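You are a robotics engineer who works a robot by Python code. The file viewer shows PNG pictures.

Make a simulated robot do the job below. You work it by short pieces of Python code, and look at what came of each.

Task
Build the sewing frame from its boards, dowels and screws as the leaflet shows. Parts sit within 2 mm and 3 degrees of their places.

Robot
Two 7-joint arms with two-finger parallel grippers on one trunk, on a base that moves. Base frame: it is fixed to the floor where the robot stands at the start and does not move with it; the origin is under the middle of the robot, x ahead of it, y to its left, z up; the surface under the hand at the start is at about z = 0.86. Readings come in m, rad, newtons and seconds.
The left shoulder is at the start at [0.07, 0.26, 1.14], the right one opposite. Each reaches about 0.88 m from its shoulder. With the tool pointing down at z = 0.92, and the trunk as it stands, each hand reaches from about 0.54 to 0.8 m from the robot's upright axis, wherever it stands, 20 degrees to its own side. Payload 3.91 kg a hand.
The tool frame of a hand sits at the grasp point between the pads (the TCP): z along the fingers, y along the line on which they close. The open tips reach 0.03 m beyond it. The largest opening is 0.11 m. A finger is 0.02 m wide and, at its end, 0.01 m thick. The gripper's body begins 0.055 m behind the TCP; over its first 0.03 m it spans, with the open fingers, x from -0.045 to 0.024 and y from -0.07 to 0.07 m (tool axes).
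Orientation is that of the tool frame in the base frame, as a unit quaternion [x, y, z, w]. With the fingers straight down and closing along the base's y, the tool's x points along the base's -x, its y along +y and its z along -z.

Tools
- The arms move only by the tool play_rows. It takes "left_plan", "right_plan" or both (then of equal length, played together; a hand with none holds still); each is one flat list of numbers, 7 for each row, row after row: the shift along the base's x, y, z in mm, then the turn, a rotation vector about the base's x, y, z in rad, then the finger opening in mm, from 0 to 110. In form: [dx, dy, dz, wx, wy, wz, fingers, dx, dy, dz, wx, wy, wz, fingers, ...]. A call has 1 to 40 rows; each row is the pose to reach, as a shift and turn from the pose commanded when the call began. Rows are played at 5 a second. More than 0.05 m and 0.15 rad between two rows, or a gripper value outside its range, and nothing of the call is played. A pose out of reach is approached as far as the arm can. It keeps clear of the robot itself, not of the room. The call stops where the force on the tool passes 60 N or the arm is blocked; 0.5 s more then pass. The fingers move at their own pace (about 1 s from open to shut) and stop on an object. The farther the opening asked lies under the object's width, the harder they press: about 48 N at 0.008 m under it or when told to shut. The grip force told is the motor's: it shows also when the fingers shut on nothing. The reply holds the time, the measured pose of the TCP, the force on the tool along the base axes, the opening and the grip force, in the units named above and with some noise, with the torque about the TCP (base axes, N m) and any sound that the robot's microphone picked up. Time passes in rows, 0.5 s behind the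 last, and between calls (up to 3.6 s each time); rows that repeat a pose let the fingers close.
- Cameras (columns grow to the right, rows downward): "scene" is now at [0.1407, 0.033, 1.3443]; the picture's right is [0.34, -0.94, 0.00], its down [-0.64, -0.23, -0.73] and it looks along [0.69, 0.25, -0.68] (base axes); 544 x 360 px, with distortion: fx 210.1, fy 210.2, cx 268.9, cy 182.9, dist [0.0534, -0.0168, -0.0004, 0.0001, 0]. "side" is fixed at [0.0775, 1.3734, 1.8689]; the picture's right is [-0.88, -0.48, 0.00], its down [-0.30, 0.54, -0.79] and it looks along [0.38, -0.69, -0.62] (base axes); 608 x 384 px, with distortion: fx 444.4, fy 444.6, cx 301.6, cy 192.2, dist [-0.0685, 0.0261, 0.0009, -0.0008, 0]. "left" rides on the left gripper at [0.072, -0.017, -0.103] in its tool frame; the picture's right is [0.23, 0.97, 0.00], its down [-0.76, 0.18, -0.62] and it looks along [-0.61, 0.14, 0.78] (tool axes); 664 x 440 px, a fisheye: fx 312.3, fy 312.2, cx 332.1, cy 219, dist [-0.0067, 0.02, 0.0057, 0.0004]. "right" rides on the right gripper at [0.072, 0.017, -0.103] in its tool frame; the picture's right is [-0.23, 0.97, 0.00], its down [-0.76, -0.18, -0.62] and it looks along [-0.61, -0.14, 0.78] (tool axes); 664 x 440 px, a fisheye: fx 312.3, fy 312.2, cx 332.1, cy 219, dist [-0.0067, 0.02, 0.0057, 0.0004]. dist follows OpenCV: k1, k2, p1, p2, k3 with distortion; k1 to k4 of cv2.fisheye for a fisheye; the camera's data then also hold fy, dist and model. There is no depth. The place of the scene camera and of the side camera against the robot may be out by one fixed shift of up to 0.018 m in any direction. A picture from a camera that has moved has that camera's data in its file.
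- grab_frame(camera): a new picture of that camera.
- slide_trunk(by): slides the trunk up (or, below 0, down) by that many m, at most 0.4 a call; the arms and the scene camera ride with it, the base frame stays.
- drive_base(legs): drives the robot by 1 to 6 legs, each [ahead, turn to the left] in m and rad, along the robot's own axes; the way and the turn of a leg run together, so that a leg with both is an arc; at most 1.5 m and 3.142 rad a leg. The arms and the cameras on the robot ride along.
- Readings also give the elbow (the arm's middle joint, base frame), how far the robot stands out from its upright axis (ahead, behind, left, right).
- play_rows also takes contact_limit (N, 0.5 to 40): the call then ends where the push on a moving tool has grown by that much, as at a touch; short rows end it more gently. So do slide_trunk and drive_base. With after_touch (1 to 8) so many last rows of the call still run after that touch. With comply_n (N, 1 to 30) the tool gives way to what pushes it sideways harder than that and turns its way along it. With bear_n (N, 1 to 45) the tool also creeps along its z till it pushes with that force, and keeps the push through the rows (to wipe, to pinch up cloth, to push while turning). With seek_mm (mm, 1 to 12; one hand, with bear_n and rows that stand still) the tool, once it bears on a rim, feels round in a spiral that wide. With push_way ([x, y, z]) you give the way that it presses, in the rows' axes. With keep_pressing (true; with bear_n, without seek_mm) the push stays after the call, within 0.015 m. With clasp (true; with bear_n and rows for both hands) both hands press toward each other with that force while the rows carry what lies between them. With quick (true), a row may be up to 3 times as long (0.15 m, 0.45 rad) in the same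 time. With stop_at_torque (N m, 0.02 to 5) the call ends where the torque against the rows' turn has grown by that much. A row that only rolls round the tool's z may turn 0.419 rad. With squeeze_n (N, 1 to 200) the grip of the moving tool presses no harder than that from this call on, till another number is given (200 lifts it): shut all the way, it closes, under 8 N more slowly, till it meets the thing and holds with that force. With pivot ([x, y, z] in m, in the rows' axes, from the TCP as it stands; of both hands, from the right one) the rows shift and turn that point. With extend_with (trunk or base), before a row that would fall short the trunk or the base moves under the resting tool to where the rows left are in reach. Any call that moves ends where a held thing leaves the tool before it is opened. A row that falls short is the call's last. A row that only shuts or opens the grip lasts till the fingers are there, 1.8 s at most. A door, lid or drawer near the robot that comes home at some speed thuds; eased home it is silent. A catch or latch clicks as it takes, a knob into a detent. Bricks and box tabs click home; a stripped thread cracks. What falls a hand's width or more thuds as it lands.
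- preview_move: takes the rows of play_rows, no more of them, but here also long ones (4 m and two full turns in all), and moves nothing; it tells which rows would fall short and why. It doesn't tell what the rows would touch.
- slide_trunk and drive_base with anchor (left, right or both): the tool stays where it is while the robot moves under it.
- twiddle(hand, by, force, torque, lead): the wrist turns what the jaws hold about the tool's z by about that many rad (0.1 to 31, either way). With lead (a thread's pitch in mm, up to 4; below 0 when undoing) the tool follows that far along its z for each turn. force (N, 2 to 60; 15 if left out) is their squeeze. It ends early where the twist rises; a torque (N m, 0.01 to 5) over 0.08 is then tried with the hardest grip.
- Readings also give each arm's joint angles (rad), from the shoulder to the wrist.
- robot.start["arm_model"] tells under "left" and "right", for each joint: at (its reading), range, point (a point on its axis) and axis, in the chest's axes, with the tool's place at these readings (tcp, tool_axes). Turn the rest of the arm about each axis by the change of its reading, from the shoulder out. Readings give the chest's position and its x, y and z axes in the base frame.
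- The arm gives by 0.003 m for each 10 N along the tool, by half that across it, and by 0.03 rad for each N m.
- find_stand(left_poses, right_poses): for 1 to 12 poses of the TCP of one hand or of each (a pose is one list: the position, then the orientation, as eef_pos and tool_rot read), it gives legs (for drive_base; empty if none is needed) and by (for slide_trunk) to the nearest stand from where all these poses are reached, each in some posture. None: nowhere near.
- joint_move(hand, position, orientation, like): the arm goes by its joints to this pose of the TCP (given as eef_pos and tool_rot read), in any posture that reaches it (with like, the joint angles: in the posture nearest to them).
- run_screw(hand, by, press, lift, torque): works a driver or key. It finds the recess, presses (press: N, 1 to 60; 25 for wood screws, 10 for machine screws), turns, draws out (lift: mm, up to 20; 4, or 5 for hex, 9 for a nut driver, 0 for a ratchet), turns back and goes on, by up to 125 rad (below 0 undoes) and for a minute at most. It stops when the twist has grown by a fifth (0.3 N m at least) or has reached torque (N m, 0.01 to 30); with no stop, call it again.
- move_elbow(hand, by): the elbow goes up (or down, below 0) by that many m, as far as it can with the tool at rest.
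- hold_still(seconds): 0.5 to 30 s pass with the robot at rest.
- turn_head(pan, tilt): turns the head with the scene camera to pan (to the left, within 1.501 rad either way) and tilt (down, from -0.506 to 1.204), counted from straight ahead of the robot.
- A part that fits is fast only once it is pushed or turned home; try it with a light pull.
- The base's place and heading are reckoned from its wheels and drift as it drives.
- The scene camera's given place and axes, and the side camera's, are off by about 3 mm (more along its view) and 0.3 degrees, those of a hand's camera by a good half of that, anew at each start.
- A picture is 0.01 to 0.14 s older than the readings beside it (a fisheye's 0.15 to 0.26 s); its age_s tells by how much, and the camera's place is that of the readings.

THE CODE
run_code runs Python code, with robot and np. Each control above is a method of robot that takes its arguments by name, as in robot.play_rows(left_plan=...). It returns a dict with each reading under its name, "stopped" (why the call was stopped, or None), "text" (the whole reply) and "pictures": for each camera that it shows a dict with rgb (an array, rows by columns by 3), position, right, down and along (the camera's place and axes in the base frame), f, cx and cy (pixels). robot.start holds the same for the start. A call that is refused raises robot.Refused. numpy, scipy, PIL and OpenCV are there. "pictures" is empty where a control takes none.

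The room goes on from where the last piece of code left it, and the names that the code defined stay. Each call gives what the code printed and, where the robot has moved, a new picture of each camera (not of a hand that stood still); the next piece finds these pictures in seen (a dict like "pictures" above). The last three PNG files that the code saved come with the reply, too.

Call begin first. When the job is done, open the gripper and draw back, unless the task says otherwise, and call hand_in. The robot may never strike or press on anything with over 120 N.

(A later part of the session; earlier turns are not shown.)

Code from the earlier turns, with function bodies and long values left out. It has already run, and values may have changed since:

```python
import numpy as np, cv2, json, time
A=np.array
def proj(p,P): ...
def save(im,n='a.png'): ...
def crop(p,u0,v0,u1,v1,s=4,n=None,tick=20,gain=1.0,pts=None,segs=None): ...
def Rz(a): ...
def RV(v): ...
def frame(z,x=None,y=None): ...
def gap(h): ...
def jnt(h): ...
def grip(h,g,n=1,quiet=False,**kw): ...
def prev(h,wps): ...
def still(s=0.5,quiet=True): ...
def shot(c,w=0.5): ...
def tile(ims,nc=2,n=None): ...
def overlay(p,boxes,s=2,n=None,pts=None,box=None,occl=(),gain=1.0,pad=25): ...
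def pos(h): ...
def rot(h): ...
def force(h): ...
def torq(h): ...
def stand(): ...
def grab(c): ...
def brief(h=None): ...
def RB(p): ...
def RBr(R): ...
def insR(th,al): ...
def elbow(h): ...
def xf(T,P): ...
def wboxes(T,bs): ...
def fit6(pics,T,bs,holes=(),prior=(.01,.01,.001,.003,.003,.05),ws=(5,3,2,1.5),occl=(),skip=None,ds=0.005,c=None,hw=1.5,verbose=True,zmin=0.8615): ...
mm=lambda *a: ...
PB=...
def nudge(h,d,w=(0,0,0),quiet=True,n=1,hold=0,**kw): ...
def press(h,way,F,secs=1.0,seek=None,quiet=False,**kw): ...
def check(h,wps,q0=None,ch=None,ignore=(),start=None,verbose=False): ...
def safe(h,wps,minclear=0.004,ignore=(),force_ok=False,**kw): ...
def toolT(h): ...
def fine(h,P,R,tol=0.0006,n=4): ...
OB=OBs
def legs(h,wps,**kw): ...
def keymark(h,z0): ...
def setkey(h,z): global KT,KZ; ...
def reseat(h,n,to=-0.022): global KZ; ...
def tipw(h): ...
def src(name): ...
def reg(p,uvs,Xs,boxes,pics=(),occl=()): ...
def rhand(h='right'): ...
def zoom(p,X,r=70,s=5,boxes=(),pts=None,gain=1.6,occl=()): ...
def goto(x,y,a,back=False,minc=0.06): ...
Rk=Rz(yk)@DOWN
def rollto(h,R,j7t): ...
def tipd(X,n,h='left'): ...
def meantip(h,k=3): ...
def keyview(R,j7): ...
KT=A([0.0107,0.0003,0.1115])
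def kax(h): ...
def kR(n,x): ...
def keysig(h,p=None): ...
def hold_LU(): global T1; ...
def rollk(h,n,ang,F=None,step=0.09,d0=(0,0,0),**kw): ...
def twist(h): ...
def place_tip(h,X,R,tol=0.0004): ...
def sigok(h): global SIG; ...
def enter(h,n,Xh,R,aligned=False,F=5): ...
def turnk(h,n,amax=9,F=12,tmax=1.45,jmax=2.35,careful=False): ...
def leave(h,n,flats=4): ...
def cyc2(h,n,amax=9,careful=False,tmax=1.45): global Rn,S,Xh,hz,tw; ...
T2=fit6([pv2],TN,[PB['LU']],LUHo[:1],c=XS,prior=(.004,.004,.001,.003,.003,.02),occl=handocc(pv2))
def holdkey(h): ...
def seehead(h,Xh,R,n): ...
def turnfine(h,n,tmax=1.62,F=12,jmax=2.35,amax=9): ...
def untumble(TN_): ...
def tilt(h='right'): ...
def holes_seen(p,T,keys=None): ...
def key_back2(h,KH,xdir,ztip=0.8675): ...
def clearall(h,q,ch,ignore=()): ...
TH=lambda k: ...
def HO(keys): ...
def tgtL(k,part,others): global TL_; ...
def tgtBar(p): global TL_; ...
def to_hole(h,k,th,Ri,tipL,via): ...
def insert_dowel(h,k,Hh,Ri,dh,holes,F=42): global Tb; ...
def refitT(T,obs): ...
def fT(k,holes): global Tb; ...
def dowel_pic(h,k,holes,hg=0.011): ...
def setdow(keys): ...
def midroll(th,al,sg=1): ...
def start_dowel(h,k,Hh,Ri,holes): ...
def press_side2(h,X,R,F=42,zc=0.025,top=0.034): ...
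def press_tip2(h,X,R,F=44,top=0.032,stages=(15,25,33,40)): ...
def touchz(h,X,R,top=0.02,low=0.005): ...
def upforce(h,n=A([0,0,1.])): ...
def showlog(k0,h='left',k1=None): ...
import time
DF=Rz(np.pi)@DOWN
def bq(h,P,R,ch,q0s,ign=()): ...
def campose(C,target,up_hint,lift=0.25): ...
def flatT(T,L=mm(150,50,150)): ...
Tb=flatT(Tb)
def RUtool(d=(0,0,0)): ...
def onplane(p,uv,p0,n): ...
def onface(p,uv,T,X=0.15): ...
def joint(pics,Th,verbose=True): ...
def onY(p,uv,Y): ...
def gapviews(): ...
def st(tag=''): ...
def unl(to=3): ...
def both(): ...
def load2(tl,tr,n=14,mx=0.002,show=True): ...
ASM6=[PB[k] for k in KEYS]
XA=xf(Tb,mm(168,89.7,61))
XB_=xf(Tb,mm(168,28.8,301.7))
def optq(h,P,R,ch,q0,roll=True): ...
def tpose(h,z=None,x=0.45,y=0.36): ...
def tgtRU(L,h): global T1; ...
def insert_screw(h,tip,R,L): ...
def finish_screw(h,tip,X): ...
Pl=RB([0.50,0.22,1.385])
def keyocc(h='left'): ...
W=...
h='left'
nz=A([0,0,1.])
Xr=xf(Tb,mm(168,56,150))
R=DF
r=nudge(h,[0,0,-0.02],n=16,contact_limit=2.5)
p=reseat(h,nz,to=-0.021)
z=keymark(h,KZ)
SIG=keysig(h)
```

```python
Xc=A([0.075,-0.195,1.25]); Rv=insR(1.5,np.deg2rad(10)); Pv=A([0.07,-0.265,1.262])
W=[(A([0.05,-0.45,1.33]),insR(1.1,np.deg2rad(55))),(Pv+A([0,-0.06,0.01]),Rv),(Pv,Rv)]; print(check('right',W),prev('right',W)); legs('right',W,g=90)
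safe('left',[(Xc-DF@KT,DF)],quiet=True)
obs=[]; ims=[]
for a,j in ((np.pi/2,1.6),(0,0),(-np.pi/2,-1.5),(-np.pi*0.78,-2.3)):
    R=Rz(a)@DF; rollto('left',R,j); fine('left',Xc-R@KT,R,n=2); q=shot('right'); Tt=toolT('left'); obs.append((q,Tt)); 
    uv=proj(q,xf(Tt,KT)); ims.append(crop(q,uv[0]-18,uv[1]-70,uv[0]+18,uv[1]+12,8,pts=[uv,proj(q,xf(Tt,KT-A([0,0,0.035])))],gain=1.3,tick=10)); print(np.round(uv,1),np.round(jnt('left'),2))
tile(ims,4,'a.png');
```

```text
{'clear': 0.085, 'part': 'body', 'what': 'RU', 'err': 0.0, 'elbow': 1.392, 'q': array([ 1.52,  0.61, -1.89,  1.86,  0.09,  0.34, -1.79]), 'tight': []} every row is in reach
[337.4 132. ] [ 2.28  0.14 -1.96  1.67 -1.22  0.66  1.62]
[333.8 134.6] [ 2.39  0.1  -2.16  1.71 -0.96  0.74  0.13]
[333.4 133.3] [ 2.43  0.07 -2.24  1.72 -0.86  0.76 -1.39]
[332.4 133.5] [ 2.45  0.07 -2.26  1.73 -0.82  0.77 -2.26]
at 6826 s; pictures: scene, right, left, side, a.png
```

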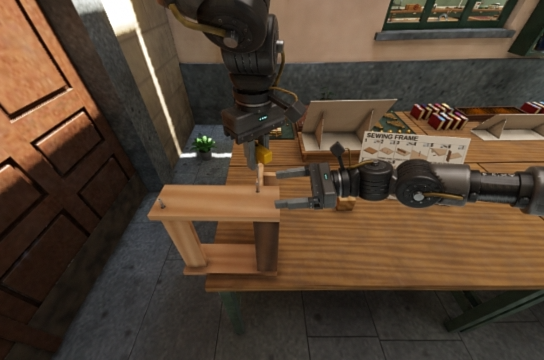

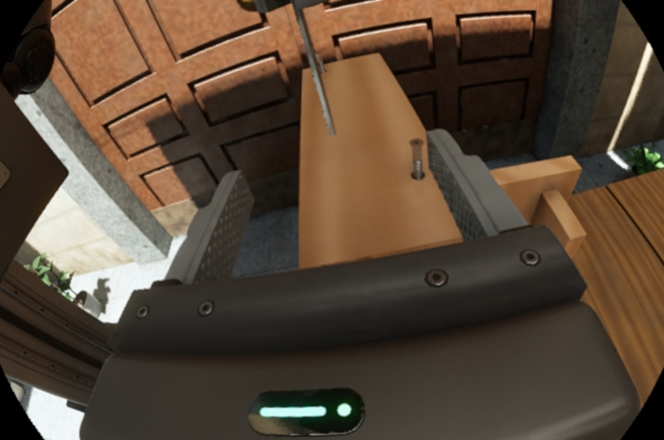

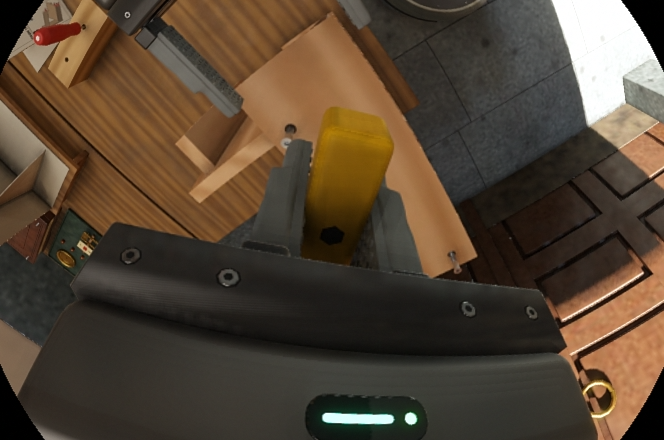

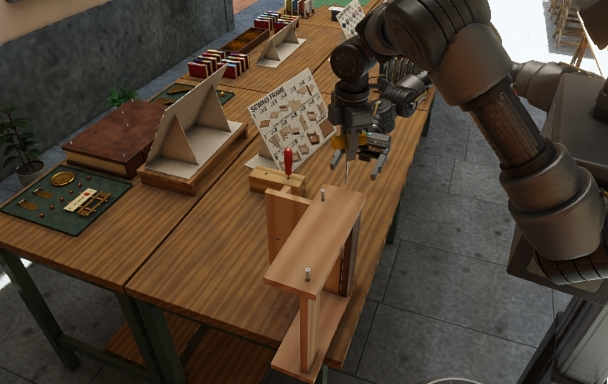

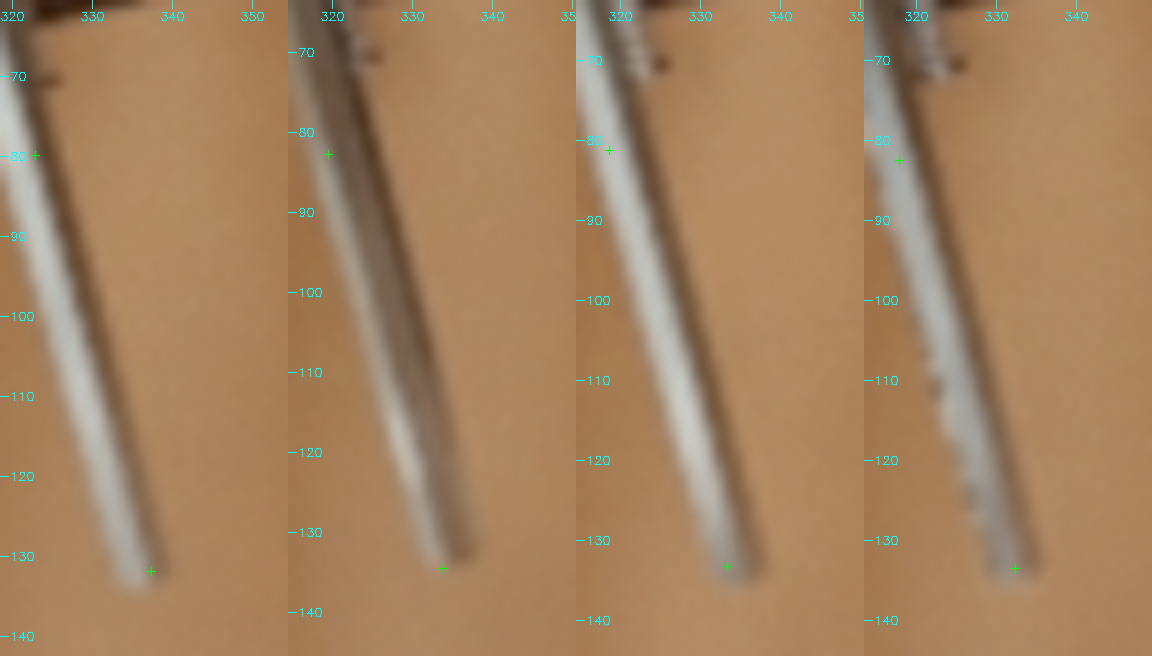

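```python
KT=A([0.0007,-0.0004,KT[2]]); holdkey('left')
safe('left',[(pos('left')+A([0,0.05,0.02]),rot('left'))],quiet=True); rollto('left',Rz(0.0)@DF,0.0)
PSe=xf(Tb,mm(159,58,6)); RSe2=frame(Tb[1][:,2],x=-Tb[1][:,1])
W=[(A([0.085,-0.34,1.25]),Rv),(PSe+A([0,-0.085,0.03]),RV(RSe2[:,2]*0.8)@RSe2 if (RV(RSe2[:,2]*0.8)@RSe2)[2,0]>0 else RV(-RSe2[:,2]*0.8)@RSe2),(PSe-RSe2[:,2]*0.06,RSe2)]
print(check('right',W),prev('right',W)); legs('right',W,g=40); fine('right',*W[-1],n=2); brief('right')
p=shot('right'); T2=fit6([p],Tb,ASM6,c=PSe,prior=(.003,.003,.002,.004,.004,.01),occl=rhand('right'),ws=(5,3,2,1.5))
save(overlay(p,wboxes(T2,ASM6),s=3,box=(200,0,560,260),occl=rhand()),'a.png')
```

```text
{'clear': 0.101, 'part': 'body', 'what': 'RU', 'err': 0.0199, 'elbow': 1.344, 'q': array([ 1.5 ,  0.36, -2.56,  1.39,  1.09,  0.56, -2.99]), 'tight': [(3, 0.01), (7, 0.01)]} right hand would fall short: row 3 (row 3: joint 3, 7 at its end (1 is at the shoulder); short by 0.005 m and 0.105 rad; another posture of the arm reaches the last pose; with extend_with the robot looks for a place from which the rows are in reach)
Traceback (most recent call last):
  File "code526", line 5, in <module>
    print(check('right',W),prev('right',W)); legs('right',W,g=40); fine('right',*W[-1],n=2); brief('right')
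                                             ~~~~^^^^^^^^^^^^^^^^
  File "code164", line 2, in legs
    for w in wps: r=safe(h,[w],quiet=True,**kw)
                    ~~~~^^^^^^^^^^^^^^^^^^^^^^^
Exception: right hand would fall short: row 1 (row 1: joint 3, 7 at its end (1 is at the shoulder); short by 0.005 m and 0.105 rad; another posture of the arm reaches the last pose; with extend_with the robot looks for a place from which the rows are in reach)
at 6836 s; pictures: scene, right, left, side
```

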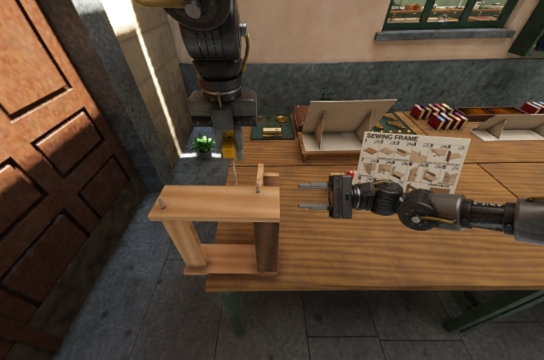

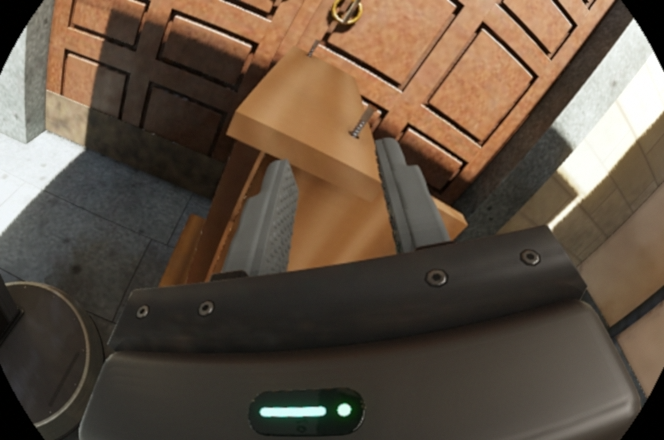

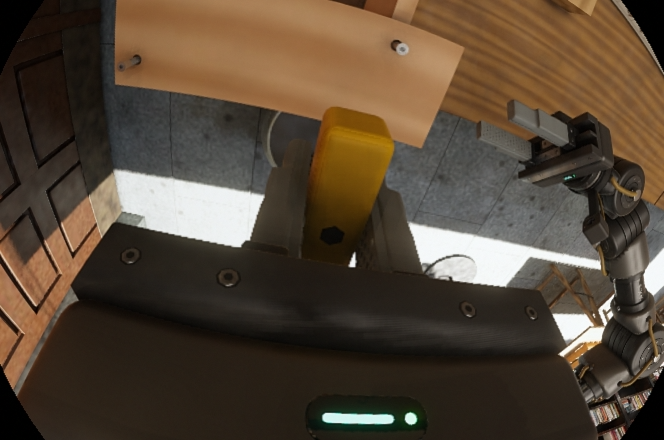

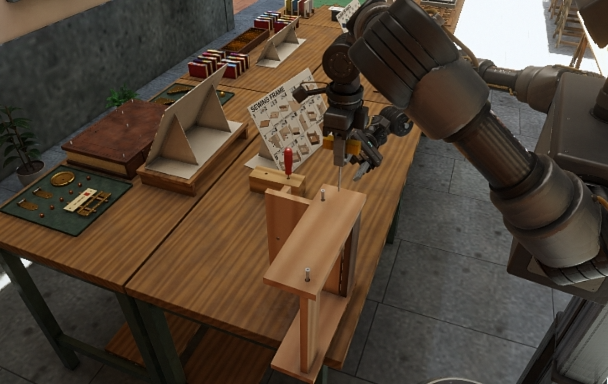

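```python
RSe=frame(Tb[1][:,2],x=Tb[1][:,1]); Rup=frame(Tb[1][:,2],x=[0,0,1])
W=[(pos('right'),Rup),(PSe+A([0,-0.08,0.015]),RSe),(PSe-RSe[:,2]*0.06,RSe)]
print(check('right',W),prev('right',W)); legs('right',W,g=40); fine('right',*W[-1],n=2); brief('right')
p=shot('right'); T2=fit6([p],Tb,ASM6,c=PSe,prior=(.003,.003,.002,.004,.004,.01),occl=rhand('right'),ws=(5,3,2,1.5))
save(overlay(p,wboxes(T2,ASM6),s=3,box=(200,0,560,260),occl=rhand()),'a.png')
```

```text
{'clear': 0.109, 'part': 'body', 'what': 'RU', 'err': 0.0, 'elbow': 1.275, 'q': array([ 1.1 ,  0.62, -1.55,  1.6 , -0.06,  0.66, -0.49]), 'tight': []} every row is in reach
right p [ 0.0895 -0.3042  1.1843] z [ 0.044  0.999 -0.003] x [ 0.999 -0.044 -0.004] gap 0.0404 0.2 F [-0.3  0.   0.2] T [ 0.02 -0.   -0.02] j [ 1.1   0.63 -1.55  1.6  -0.06  0.66 -0.48]
fit n [303] med 0.13 in 0.94 d [0.9 1.3 1.1] [ 0.16  0.02 -0.14]
at 6843 s; pictures: scene, right, side, a.png
```

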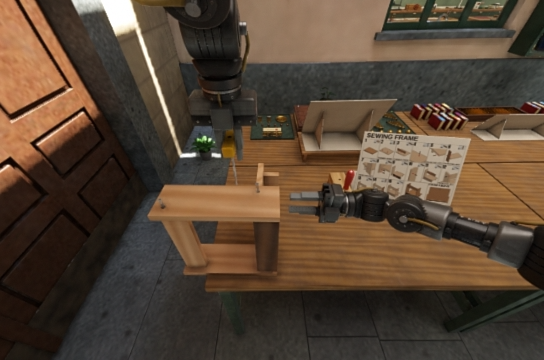

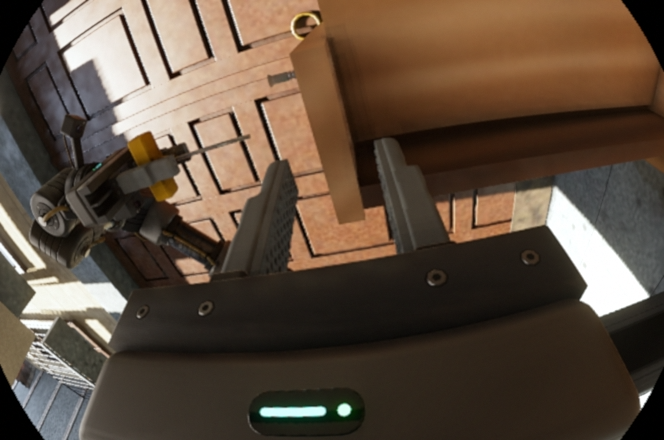

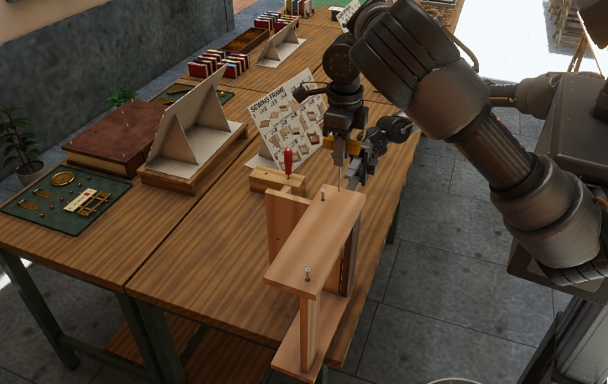

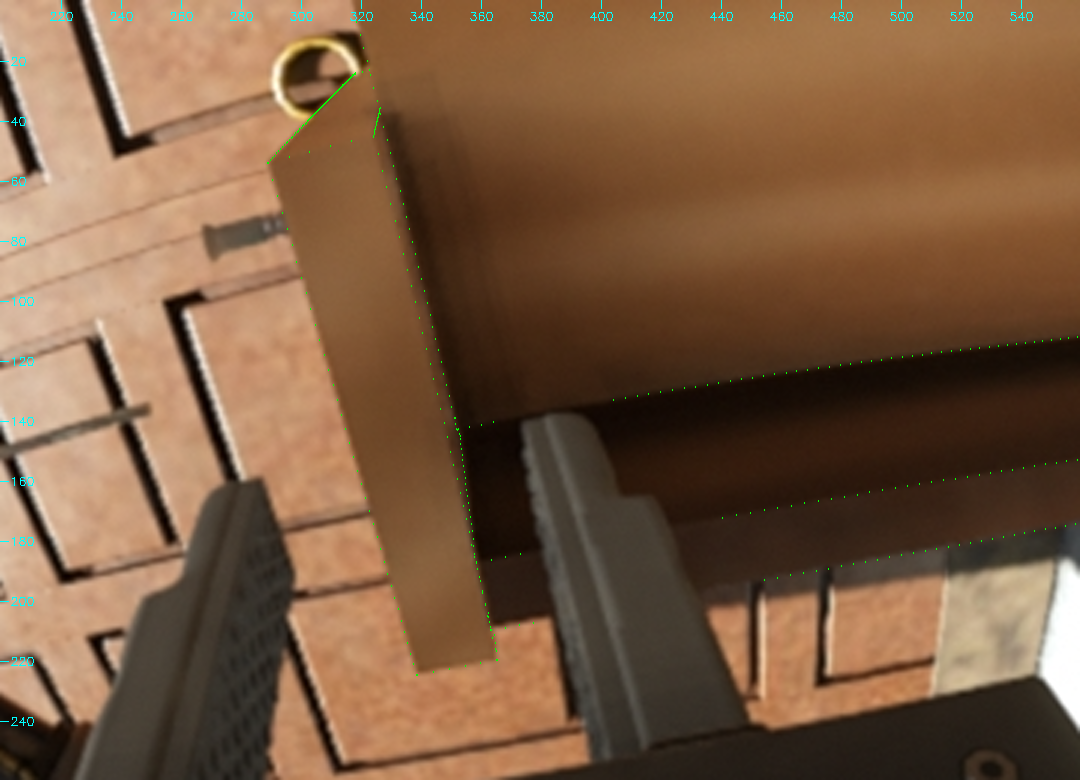

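```python
PSe=xf(T2,mm(159,58,6)); fine('right',PSe-RSe[:,2]*0.045,RSe,n=3)
r=nudge('right',RSe[:,2]*0.045,n=15,contact_limit=3); print(r['stopped']); assert not r['stopped']
grip('right',23,2,quiet=True); print(np.round(force('right'),1))
grip('right',0,4,squeeze_n=10,quiet=True); still(0.5); print(gap('right'),np.round(force('right'),1),np.round(torq('right'),2))
def nullR(fz=0,n=4,show=True):
    for i in range(n):
        still(0.5); f=A(force('right')); t=A(torq('right')); still(0.5); f=(f+A(force('right')))/2-A([0,0,fz]); t=(t+A(torq('right')))/2
        if show: print('  R',np.round(f+A([0,0,fz]),1),np.round(t,2))
        if np.abs(f).max()<1.8: break
        nudge('right',np.clip(f*0.00035,-0.003,0.003),n=3)
nullR()
grip('right',0,3,squeeze_n=200,quiet=True); nullR(); brief('right'); OB['RH']=rhand('right')
```

```text
None
[ 0.3 -0.  -0.1]
0.0179 [ 2.2 -0.6  2.6] [-0.02  0.06  0.07]
  R [2.4 0.  4.1] [-0.06 -0.05  0.01]
  R [-0.8 -0.2 -2.8] [ 0.   -0.08  0.  ]
  R [-1.2 -0.   0. ] [-0.08 -0.07  0.04]
  R [-1.1  0.3  1.2] [-0.14  0.06 -0.14]
right p [ 0.0921 -0.2419  1.1871] z [0.042 0.999 0.   ] x [ 0.999 -0.042 -0.004] gap 0.0178 47.2 F [-0.9  0.5  1.2] T [-0.4   0.1  -0.34] j [ 1.12  0.5  -1.58  1.58 -0.03  0.56 -0.47]
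at 6859 s; pictures: scene, right, side
```

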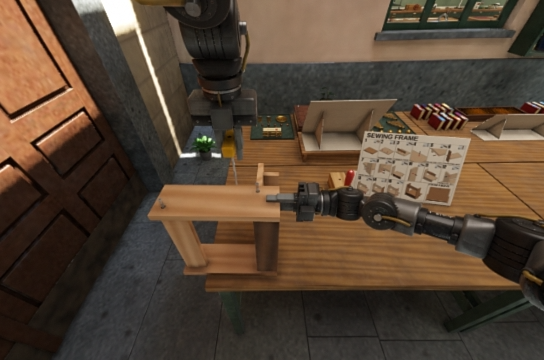

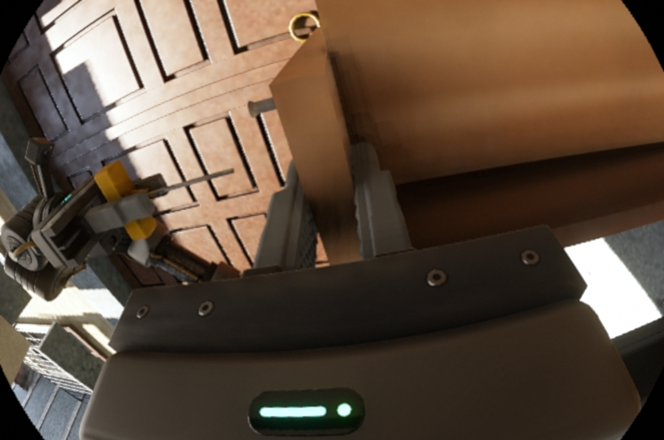

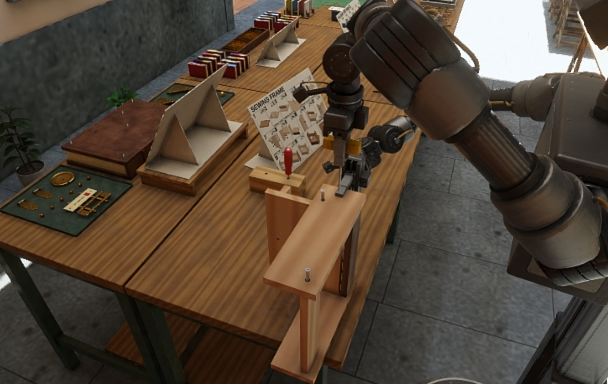

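```python
h='left'; src('meantip'); src('tipd'); src('tipw')
Rk0=kR(nz,Rz(1.8)@A([1.,0,0])); rollto(h,Rk0,1.9); hz=0.0297
safe(h,[(XA+nz*(hz+0.022)-Rk0@KT,Rk0)],quiet=True,ignore=('screw',)); print(np.round(jnt(h),2),sigok(h))
Xh,p=seehead(h,XA+nz*hz,Rk0,nz); save(zoom(p,Xh,r=25,s=10,pts=[Xh]),'a.png')
q=shot('right'); save(zoom(q,Xh,r=35,s=8,pts=[Xh,tipw(h)]),'b.png')
```

```text
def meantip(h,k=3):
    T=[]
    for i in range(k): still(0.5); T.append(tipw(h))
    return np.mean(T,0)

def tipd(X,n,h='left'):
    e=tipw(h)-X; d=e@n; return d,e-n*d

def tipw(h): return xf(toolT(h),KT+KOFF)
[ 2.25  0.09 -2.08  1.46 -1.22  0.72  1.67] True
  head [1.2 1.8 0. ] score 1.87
at 6867 s; pictures: scene, left, side, a.png, b.png
```

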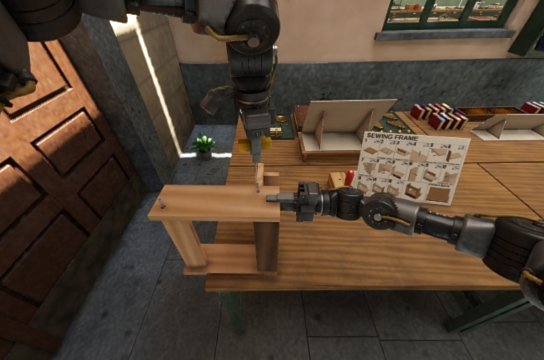

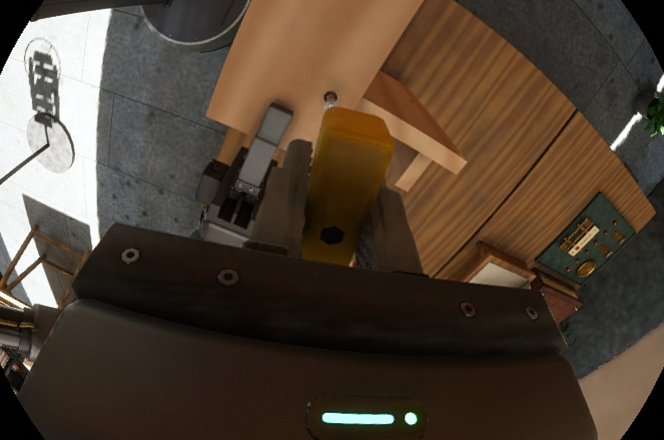

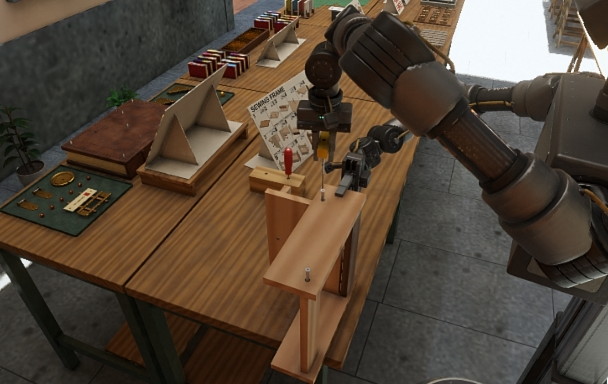

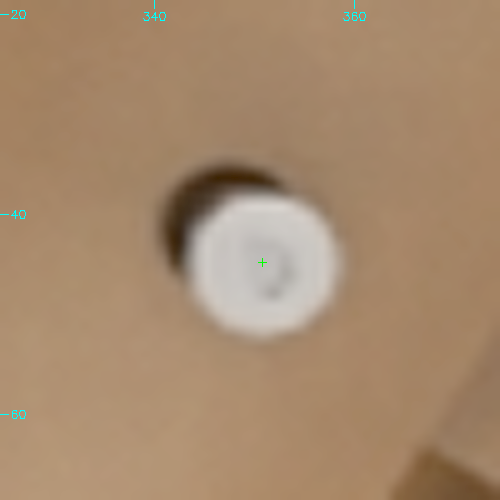

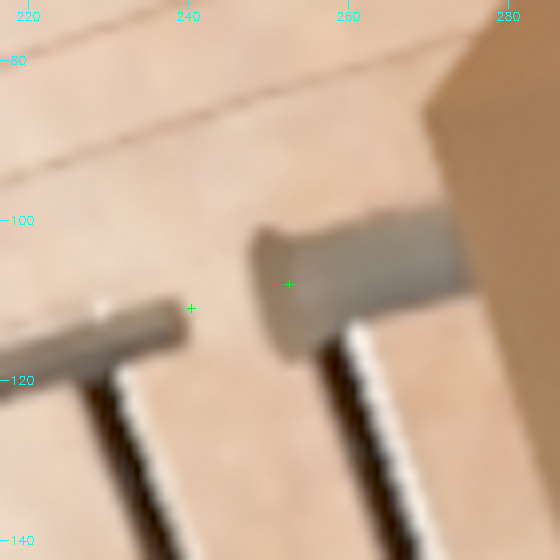

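```python
Rk0=kR(nz,Rz(2.05)@A([1.,0,0])); place_tip(h,Xh+nz*0.004,Rk0)
nudge(h,-nz*0.0105,n=11,contact_limit=2.5); print('touch',np.round((meantip(h,2)-Xh)*1000,1),np.round(jnt(h),2))
press(h,-nz,5,secs=0.6,quiet=True)
for i in range(5):
    rollk(h,nz,0.25,5); t=twist(h); d,l=tipd(Xh,nz,h); print(round(float(t),2),round(float(d)*1000,1),np.round(l*1000,1),np.round(force(h),1))
q=grab('right'); save(zoom(q,Xh,r=35,s=8,pts=[Xh,tipw(h)]),'b.png')
```

```text
touch [ 0.2  0.3 -1. ] [ 2.18  0.11 -2.03  1.48 -1.25  0.64  1.92]
0.0 -0.3 [ 0.  -0.1  0. ] [0.2 0.3 3.1]
0.0 -2.4 [-0.3 -0.4  0. ] [ 0.3 -0.   2.2]
-0.02 -2.5 [-0.4 -0.7  0. ] [-0.   0.3  3.3]
0.06 -3.2 [ 0.1 -1.5  0. ] [-0.1 -0.1  5.4]
0.16 -3.3 [-0.1 -1.2  0. ] [-0.2 -0.2  3.4]
at 6887 s; pictures: scene, left, side, b.png
```

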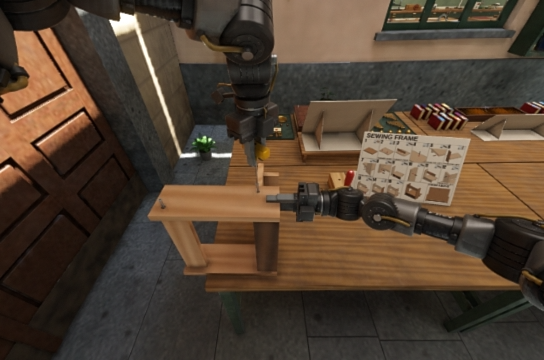

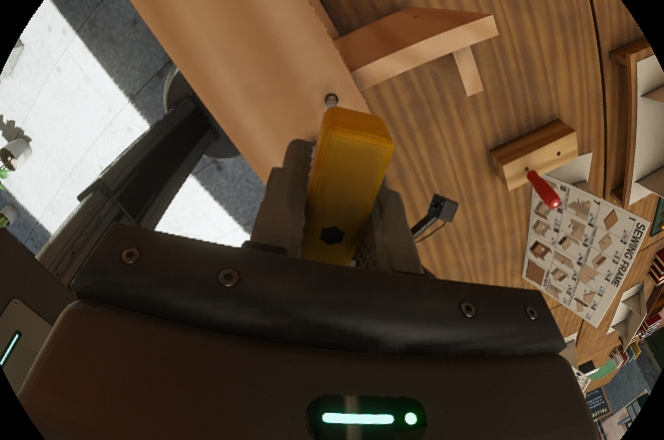

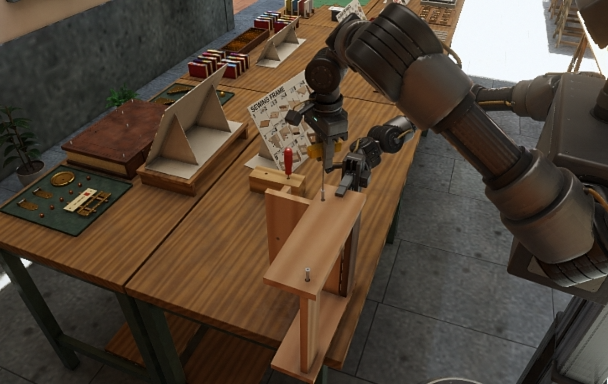

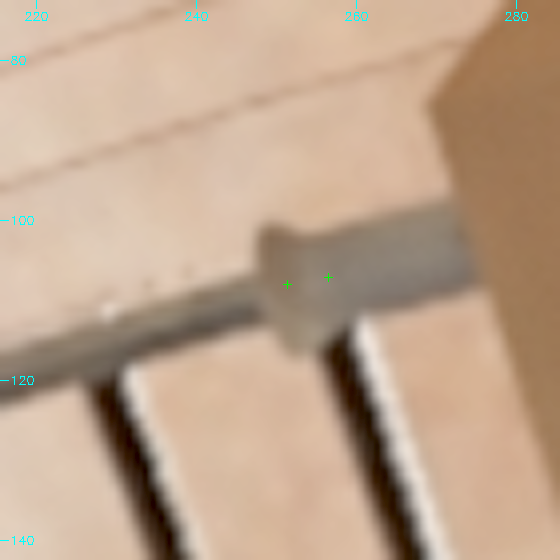

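```python
press(h,-nz,12,secs=0.8,quiet=True)
tot,tw=turnk(h,nz); d,l=tipd(Xh,nz,h); print(d,l,sigok(h))
def headnow(h,depth=0.003):
    global hz,Xh
    t=meantip(h,3); Xh=A([Xh[0],Xh[1],t[2]+depth]); hz=Xh[2]-1.1945; return hz
print('head',headnow(h))
t0=time.time(); print(cyc2(h,nz)); print('head',headnow(h),time.time()-t0); nullR()
q=grab('right'); save(zoom(q,Xh,r=35,s=8,pts=[Xh,tipw(h)]),'b.png')
```

```text
turn [(0.7, 0.09, 0.9)] j7 0.12 elbow 1.66
-0.0037680973667910678 [ 0.0006 -0.0002  0.    ] True
head 0.02833477947270291
  KEY SHIFTED [331.6 228.6 107. ] [331.7 235.4 110. ]
False
head 0.04279683512010224 112.68145871162415
  R [-0.6 -0.7  0.9] [0.16 0.02 0.23]
at 6914 s; pictures: scene, left, side, b.png
```

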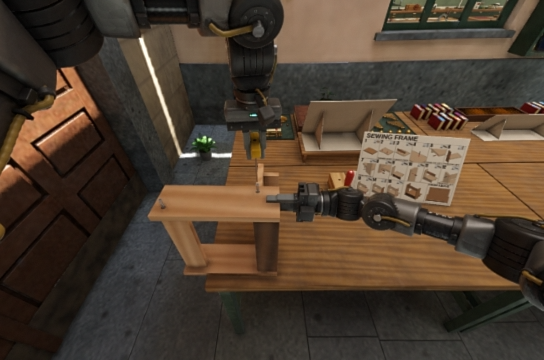

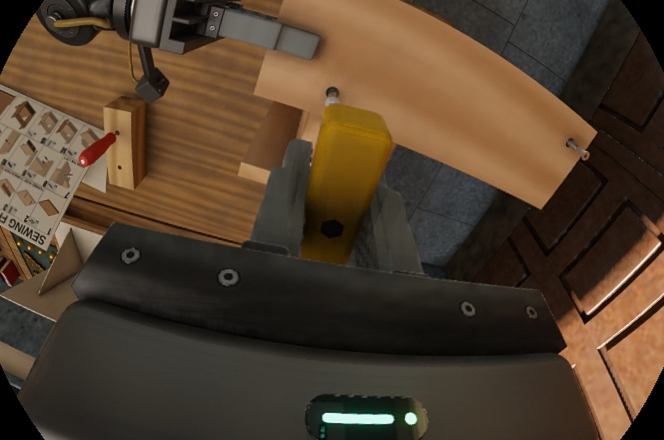

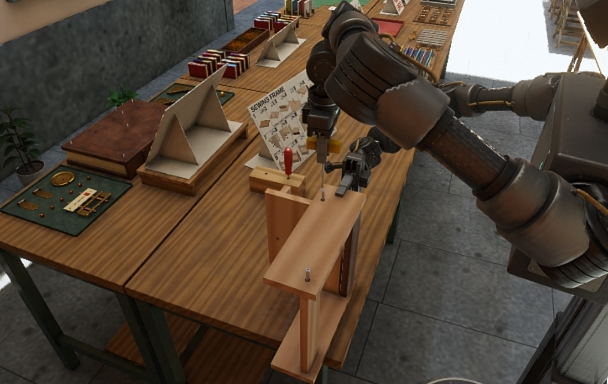

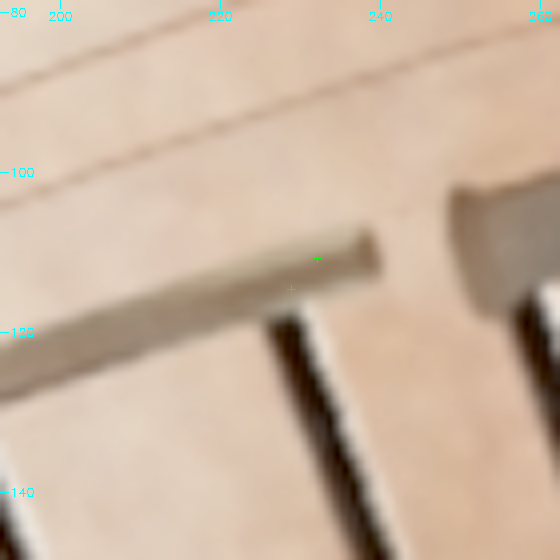

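```python
brief('left'); brief('right'); print(stand(),elbow('left')); showlog(8) if 'showlog' in globals() else None; src('path')
print(keymark('left',-0.016))
```

```text
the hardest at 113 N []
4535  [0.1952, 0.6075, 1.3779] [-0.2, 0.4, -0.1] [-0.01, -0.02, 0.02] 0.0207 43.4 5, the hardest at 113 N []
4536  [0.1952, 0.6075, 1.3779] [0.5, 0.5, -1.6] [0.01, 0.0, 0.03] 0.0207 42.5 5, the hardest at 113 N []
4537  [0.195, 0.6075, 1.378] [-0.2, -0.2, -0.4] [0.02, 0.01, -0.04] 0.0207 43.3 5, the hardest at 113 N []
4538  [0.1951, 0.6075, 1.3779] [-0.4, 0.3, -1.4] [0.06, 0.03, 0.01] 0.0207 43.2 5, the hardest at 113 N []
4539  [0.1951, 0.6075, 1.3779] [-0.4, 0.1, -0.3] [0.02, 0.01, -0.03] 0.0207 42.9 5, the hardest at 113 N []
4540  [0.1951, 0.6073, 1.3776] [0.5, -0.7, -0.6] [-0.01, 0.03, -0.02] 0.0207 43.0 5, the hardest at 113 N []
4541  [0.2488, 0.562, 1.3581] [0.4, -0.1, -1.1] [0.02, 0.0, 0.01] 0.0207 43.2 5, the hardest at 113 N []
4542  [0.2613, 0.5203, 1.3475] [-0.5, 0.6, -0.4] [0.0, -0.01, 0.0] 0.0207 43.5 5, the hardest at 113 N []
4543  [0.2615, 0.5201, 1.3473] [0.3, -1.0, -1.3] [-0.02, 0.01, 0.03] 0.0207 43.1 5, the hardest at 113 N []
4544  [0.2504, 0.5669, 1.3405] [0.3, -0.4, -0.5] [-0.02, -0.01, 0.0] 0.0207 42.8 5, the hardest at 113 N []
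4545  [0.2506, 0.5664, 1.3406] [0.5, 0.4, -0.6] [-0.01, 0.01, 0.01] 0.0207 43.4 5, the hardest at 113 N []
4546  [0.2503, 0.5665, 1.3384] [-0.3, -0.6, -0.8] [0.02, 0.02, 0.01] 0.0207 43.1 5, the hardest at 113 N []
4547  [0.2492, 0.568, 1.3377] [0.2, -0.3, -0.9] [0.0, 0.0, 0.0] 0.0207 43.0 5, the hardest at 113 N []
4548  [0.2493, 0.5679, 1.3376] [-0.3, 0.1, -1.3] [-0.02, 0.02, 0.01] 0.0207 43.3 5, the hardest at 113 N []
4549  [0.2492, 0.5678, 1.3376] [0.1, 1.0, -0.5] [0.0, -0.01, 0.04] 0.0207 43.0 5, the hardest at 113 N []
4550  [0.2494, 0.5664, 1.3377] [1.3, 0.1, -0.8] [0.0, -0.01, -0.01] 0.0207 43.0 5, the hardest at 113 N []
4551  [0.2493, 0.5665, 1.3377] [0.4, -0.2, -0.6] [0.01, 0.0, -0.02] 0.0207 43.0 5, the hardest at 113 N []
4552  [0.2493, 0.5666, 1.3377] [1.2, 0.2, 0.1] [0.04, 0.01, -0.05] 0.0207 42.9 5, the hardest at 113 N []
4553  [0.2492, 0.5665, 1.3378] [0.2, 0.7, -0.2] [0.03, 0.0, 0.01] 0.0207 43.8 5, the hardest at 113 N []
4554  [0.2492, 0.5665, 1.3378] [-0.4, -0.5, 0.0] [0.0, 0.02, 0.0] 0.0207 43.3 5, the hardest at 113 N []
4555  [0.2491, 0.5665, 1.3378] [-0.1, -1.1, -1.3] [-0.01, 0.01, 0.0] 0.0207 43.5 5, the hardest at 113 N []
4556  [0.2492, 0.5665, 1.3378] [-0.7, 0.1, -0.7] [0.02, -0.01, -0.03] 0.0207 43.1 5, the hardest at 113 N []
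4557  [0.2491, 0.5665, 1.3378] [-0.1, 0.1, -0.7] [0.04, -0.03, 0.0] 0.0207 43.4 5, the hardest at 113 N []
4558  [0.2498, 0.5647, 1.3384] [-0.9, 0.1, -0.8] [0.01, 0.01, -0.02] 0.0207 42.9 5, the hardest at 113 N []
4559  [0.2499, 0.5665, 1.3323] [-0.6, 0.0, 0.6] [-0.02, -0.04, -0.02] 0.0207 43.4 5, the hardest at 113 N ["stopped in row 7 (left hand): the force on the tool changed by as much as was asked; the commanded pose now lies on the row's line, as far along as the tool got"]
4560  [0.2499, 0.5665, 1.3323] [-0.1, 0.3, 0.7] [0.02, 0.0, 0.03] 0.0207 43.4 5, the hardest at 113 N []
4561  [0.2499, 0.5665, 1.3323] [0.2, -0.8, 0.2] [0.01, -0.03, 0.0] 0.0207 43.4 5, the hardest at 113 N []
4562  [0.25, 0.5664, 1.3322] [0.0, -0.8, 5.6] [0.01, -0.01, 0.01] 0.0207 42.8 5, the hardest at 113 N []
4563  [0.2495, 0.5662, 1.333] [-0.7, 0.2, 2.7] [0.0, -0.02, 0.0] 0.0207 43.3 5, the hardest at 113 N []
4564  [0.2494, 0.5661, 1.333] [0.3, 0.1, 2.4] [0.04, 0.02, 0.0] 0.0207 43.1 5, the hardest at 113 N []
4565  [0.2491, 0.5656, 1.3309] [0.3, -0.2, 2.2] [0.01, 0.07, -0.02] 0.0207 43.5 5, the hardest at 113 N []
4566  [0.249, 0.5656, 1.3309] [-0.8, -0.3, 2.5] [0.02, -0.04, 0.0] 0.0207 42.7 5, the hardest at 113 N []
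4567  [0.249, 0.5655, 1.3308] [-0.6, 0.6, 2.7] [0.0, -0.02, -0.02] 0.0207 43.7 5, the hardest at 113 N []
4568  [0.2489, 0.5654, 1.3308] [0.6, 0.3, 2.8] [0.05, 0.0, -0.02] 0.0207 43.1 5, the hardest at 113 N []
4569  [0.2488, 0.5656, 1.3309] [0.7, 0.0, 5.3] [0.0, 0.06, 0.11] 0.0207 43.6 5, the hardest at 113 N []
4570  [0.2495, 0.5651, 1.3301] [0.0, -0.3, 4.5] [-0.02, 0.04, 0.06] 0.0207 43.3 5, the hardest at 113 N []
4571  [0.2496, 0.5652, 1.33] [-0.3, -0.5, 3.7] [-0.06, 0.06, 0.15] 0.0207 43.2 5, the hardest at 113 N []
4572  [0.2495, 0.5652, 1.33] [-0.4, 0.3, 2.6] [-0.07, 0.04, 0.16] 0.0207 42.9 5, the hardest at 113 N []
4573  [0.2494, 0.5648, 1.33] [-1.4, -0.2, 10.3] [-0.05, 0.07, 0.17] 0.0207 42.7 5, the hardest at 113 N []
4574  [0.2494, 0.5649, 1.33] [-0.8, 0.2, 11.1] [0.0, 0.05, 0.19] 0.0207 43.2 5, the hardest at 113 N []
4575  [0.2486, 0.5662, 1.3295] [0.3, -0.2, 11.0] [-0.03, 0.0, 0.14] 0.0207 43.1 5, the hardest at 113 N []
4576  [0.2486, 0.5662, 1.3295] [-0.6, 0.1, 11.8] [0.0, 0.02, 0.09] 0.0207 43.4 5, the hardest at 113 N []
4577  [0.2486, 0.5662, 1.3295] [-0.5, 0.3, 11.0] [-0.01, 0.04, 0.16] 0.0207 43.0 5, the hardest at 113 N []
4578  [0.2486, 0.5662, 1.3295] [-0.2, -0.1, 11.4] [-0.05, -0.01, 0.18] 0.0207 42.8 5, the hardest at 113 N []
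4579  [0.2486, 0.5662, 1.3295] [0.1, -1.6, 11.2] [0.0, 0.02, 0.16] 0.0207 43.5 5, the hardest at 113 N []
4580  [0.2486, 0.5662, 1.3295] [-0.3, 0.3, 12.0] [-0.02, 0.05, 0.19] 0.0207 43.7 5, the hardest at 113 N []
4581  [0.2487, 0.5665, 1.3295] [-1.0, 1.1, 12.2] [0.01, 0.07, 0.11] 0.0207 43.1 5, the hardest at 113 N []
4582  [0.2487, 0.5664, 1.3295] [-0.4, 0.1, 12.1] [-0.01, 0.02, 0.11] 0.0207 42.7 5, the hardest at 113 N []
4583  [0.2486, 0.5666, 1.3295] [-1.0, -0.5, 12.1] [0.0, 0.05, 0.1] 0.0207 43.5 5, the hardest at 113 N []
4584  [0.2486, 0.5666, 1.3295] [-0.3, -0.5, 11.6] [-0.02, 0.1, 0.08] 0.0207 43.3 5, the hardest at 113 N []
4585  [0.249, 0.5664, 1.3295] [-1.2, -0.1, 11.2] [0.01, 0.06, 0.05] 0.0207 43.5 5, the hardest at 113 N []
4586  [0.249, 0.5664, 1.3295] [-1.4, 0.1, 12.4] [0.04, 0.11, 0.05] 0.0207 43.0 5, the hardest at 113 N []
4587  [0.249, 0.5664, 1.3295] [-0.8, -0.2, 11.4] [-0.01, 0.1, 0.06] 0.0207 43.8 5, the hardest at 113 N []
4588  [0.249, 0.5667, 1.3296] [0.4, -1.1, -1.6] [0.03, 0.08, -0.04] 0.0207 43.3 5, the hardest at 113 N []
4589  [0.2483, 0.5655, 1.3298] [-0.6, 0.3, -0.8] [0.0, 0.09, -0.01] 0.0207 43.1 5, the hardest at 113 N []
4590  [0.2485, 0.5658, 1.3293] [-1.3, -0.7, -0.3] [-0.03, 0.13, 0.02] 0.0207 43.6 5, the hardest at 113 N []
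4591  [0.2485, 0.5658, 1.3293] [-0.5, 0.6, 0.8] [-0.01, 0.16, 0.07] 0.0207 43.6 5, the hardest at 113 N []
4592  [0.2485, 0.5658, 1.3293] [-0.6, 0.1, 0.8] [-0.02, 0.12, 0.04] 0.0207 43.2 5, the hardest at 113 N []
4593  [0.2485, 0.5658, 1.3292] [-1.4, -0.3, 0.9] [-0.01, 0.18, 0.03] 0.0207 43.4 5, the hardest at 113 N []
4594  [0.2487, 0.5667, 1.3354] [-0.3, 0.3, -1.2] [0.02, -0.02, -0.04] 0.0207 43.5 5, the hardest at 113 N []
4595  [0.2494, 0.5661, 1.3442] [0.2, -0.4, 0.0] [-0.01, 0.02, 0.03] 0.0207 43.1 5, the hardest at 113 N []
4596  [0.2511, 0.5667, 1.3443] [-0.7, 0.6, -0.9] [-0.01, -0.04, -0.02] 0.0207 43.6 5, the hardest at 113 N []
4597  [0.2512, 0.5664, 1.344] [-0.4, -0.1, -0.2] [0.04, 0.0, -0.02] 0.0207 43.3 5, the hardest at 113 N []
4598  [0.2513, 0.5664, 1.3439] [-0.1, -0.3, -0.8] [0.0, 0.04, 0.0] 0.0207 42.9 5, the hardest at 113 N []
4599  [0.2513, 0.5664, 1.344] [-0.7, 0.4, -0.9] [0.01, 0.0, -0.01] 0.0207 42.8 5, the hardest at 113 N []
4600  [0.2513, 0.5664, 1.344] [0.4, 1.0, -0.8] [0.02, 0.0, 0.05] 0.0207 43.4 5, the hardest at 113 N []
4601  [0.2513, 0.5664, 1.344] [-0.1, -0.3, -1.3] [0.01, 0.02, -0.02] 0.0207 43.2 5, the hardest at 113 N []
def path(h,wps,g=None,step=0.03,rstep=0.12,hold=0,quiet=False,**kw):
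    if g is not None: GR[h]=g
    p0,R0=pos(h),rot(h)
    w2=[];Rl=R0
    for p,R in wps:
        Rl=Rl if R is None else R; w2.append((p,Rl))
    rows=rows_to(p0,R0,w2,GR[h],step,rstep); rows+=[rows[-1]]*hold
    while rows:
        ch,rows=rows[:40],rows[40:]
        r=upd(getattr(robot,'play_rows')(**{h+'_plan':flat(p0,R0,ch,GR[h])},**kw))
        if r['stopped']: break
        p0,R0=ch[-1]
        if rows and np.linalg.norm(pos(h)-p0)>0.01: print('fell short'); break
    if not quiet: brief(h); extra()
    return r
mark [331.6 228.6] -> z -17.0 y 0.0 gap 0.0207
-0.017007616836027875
at 6915 s; pictures: scene, side
```

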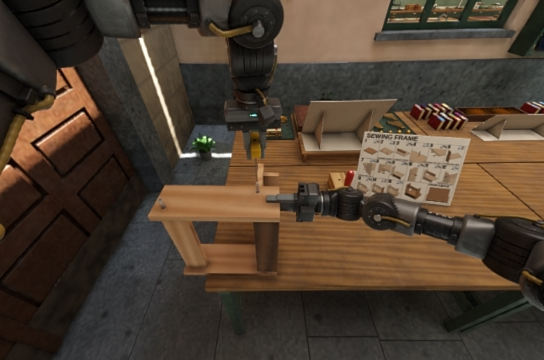

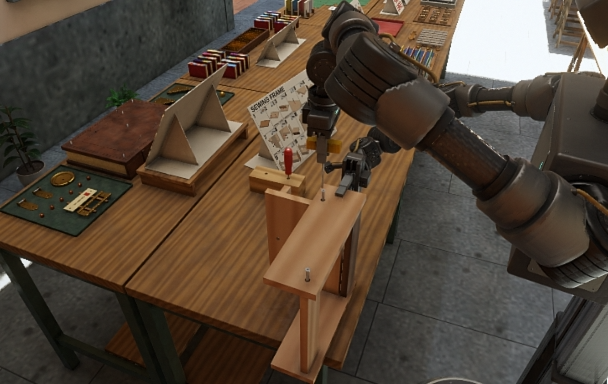

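```python
brief('left'); print(stand(),elbow('left'),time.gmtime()[3:5])
setkey('left',-0.017); KT=A([0.0007,-0.0004,KT[2]]); holdkey('left'); SIG=keysig('left')
Xh=A([Xh[0],Xh[1],1.1945+0.0285]); hz=0.0285
def tipviews(yaws,Xc):
    ims=[]
    for a in yaws:
        R=kR(nz,Rz(a)@A([1.,0,0])); rollto('left',R,a-0.1); place_tip('left',Xc,R,tol=0.0008); q=shot('right'); t=tipw('left'); uv=proj(q,t)
        ims.append(crop(q,uv[0]-35,uv[1]-20,uv[0]+25,uv[1]+20,8,pts=[uv,proj(q,t+kax('left')*-0.02)],gain=1.1,tick=10)); print(np.round(jnt('left'),2),np.round(elbow('left'),2))
    tile(ims,2,'a.png')
nudge('left',[0,0,0.006],n=2)
tipviews([np.pi/2,0,-np.pi/2,-2.3],Xh+nz*0.014); print(sigok('left'))
```

```text
left p [ 0.1281 -0.1877  1.3439] z [ 0.002  0.002 -1.   ] x [-0.996 -0.091 -0.002] gap 0.0207 43.4 F [-0.2 -0.2 -0.8] T [-0.01  0.02 -0.02] j [ 2.11  0.13 -1.87  1.42 -1.44  0.56  3.02]
[-0.4303 -0.2172 -0.1104  1.4218] [-0.0049  0.0138  1.6105] (8, 54)
[ 2.27  0.09 -2.14  1.49 -1.14  0.74  1.48] [-0.03  0.01  1.65]
[ 2.33  0.06 -2.26  1.52 -0.97  0.78 -0.02] [-0.05  0.    1.66]
[ 2.34  0.06 -2.27  1.53 -0.95  0.79 -1.58] [-0.04  0.    1.67]
[ 2.35  0.05 -2.29  1.54 -0.93  0.78 -2.3 ] [-0.05 -0.    1.67]
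True
at 6947 s; pictures: scene, left, side, a.png
```

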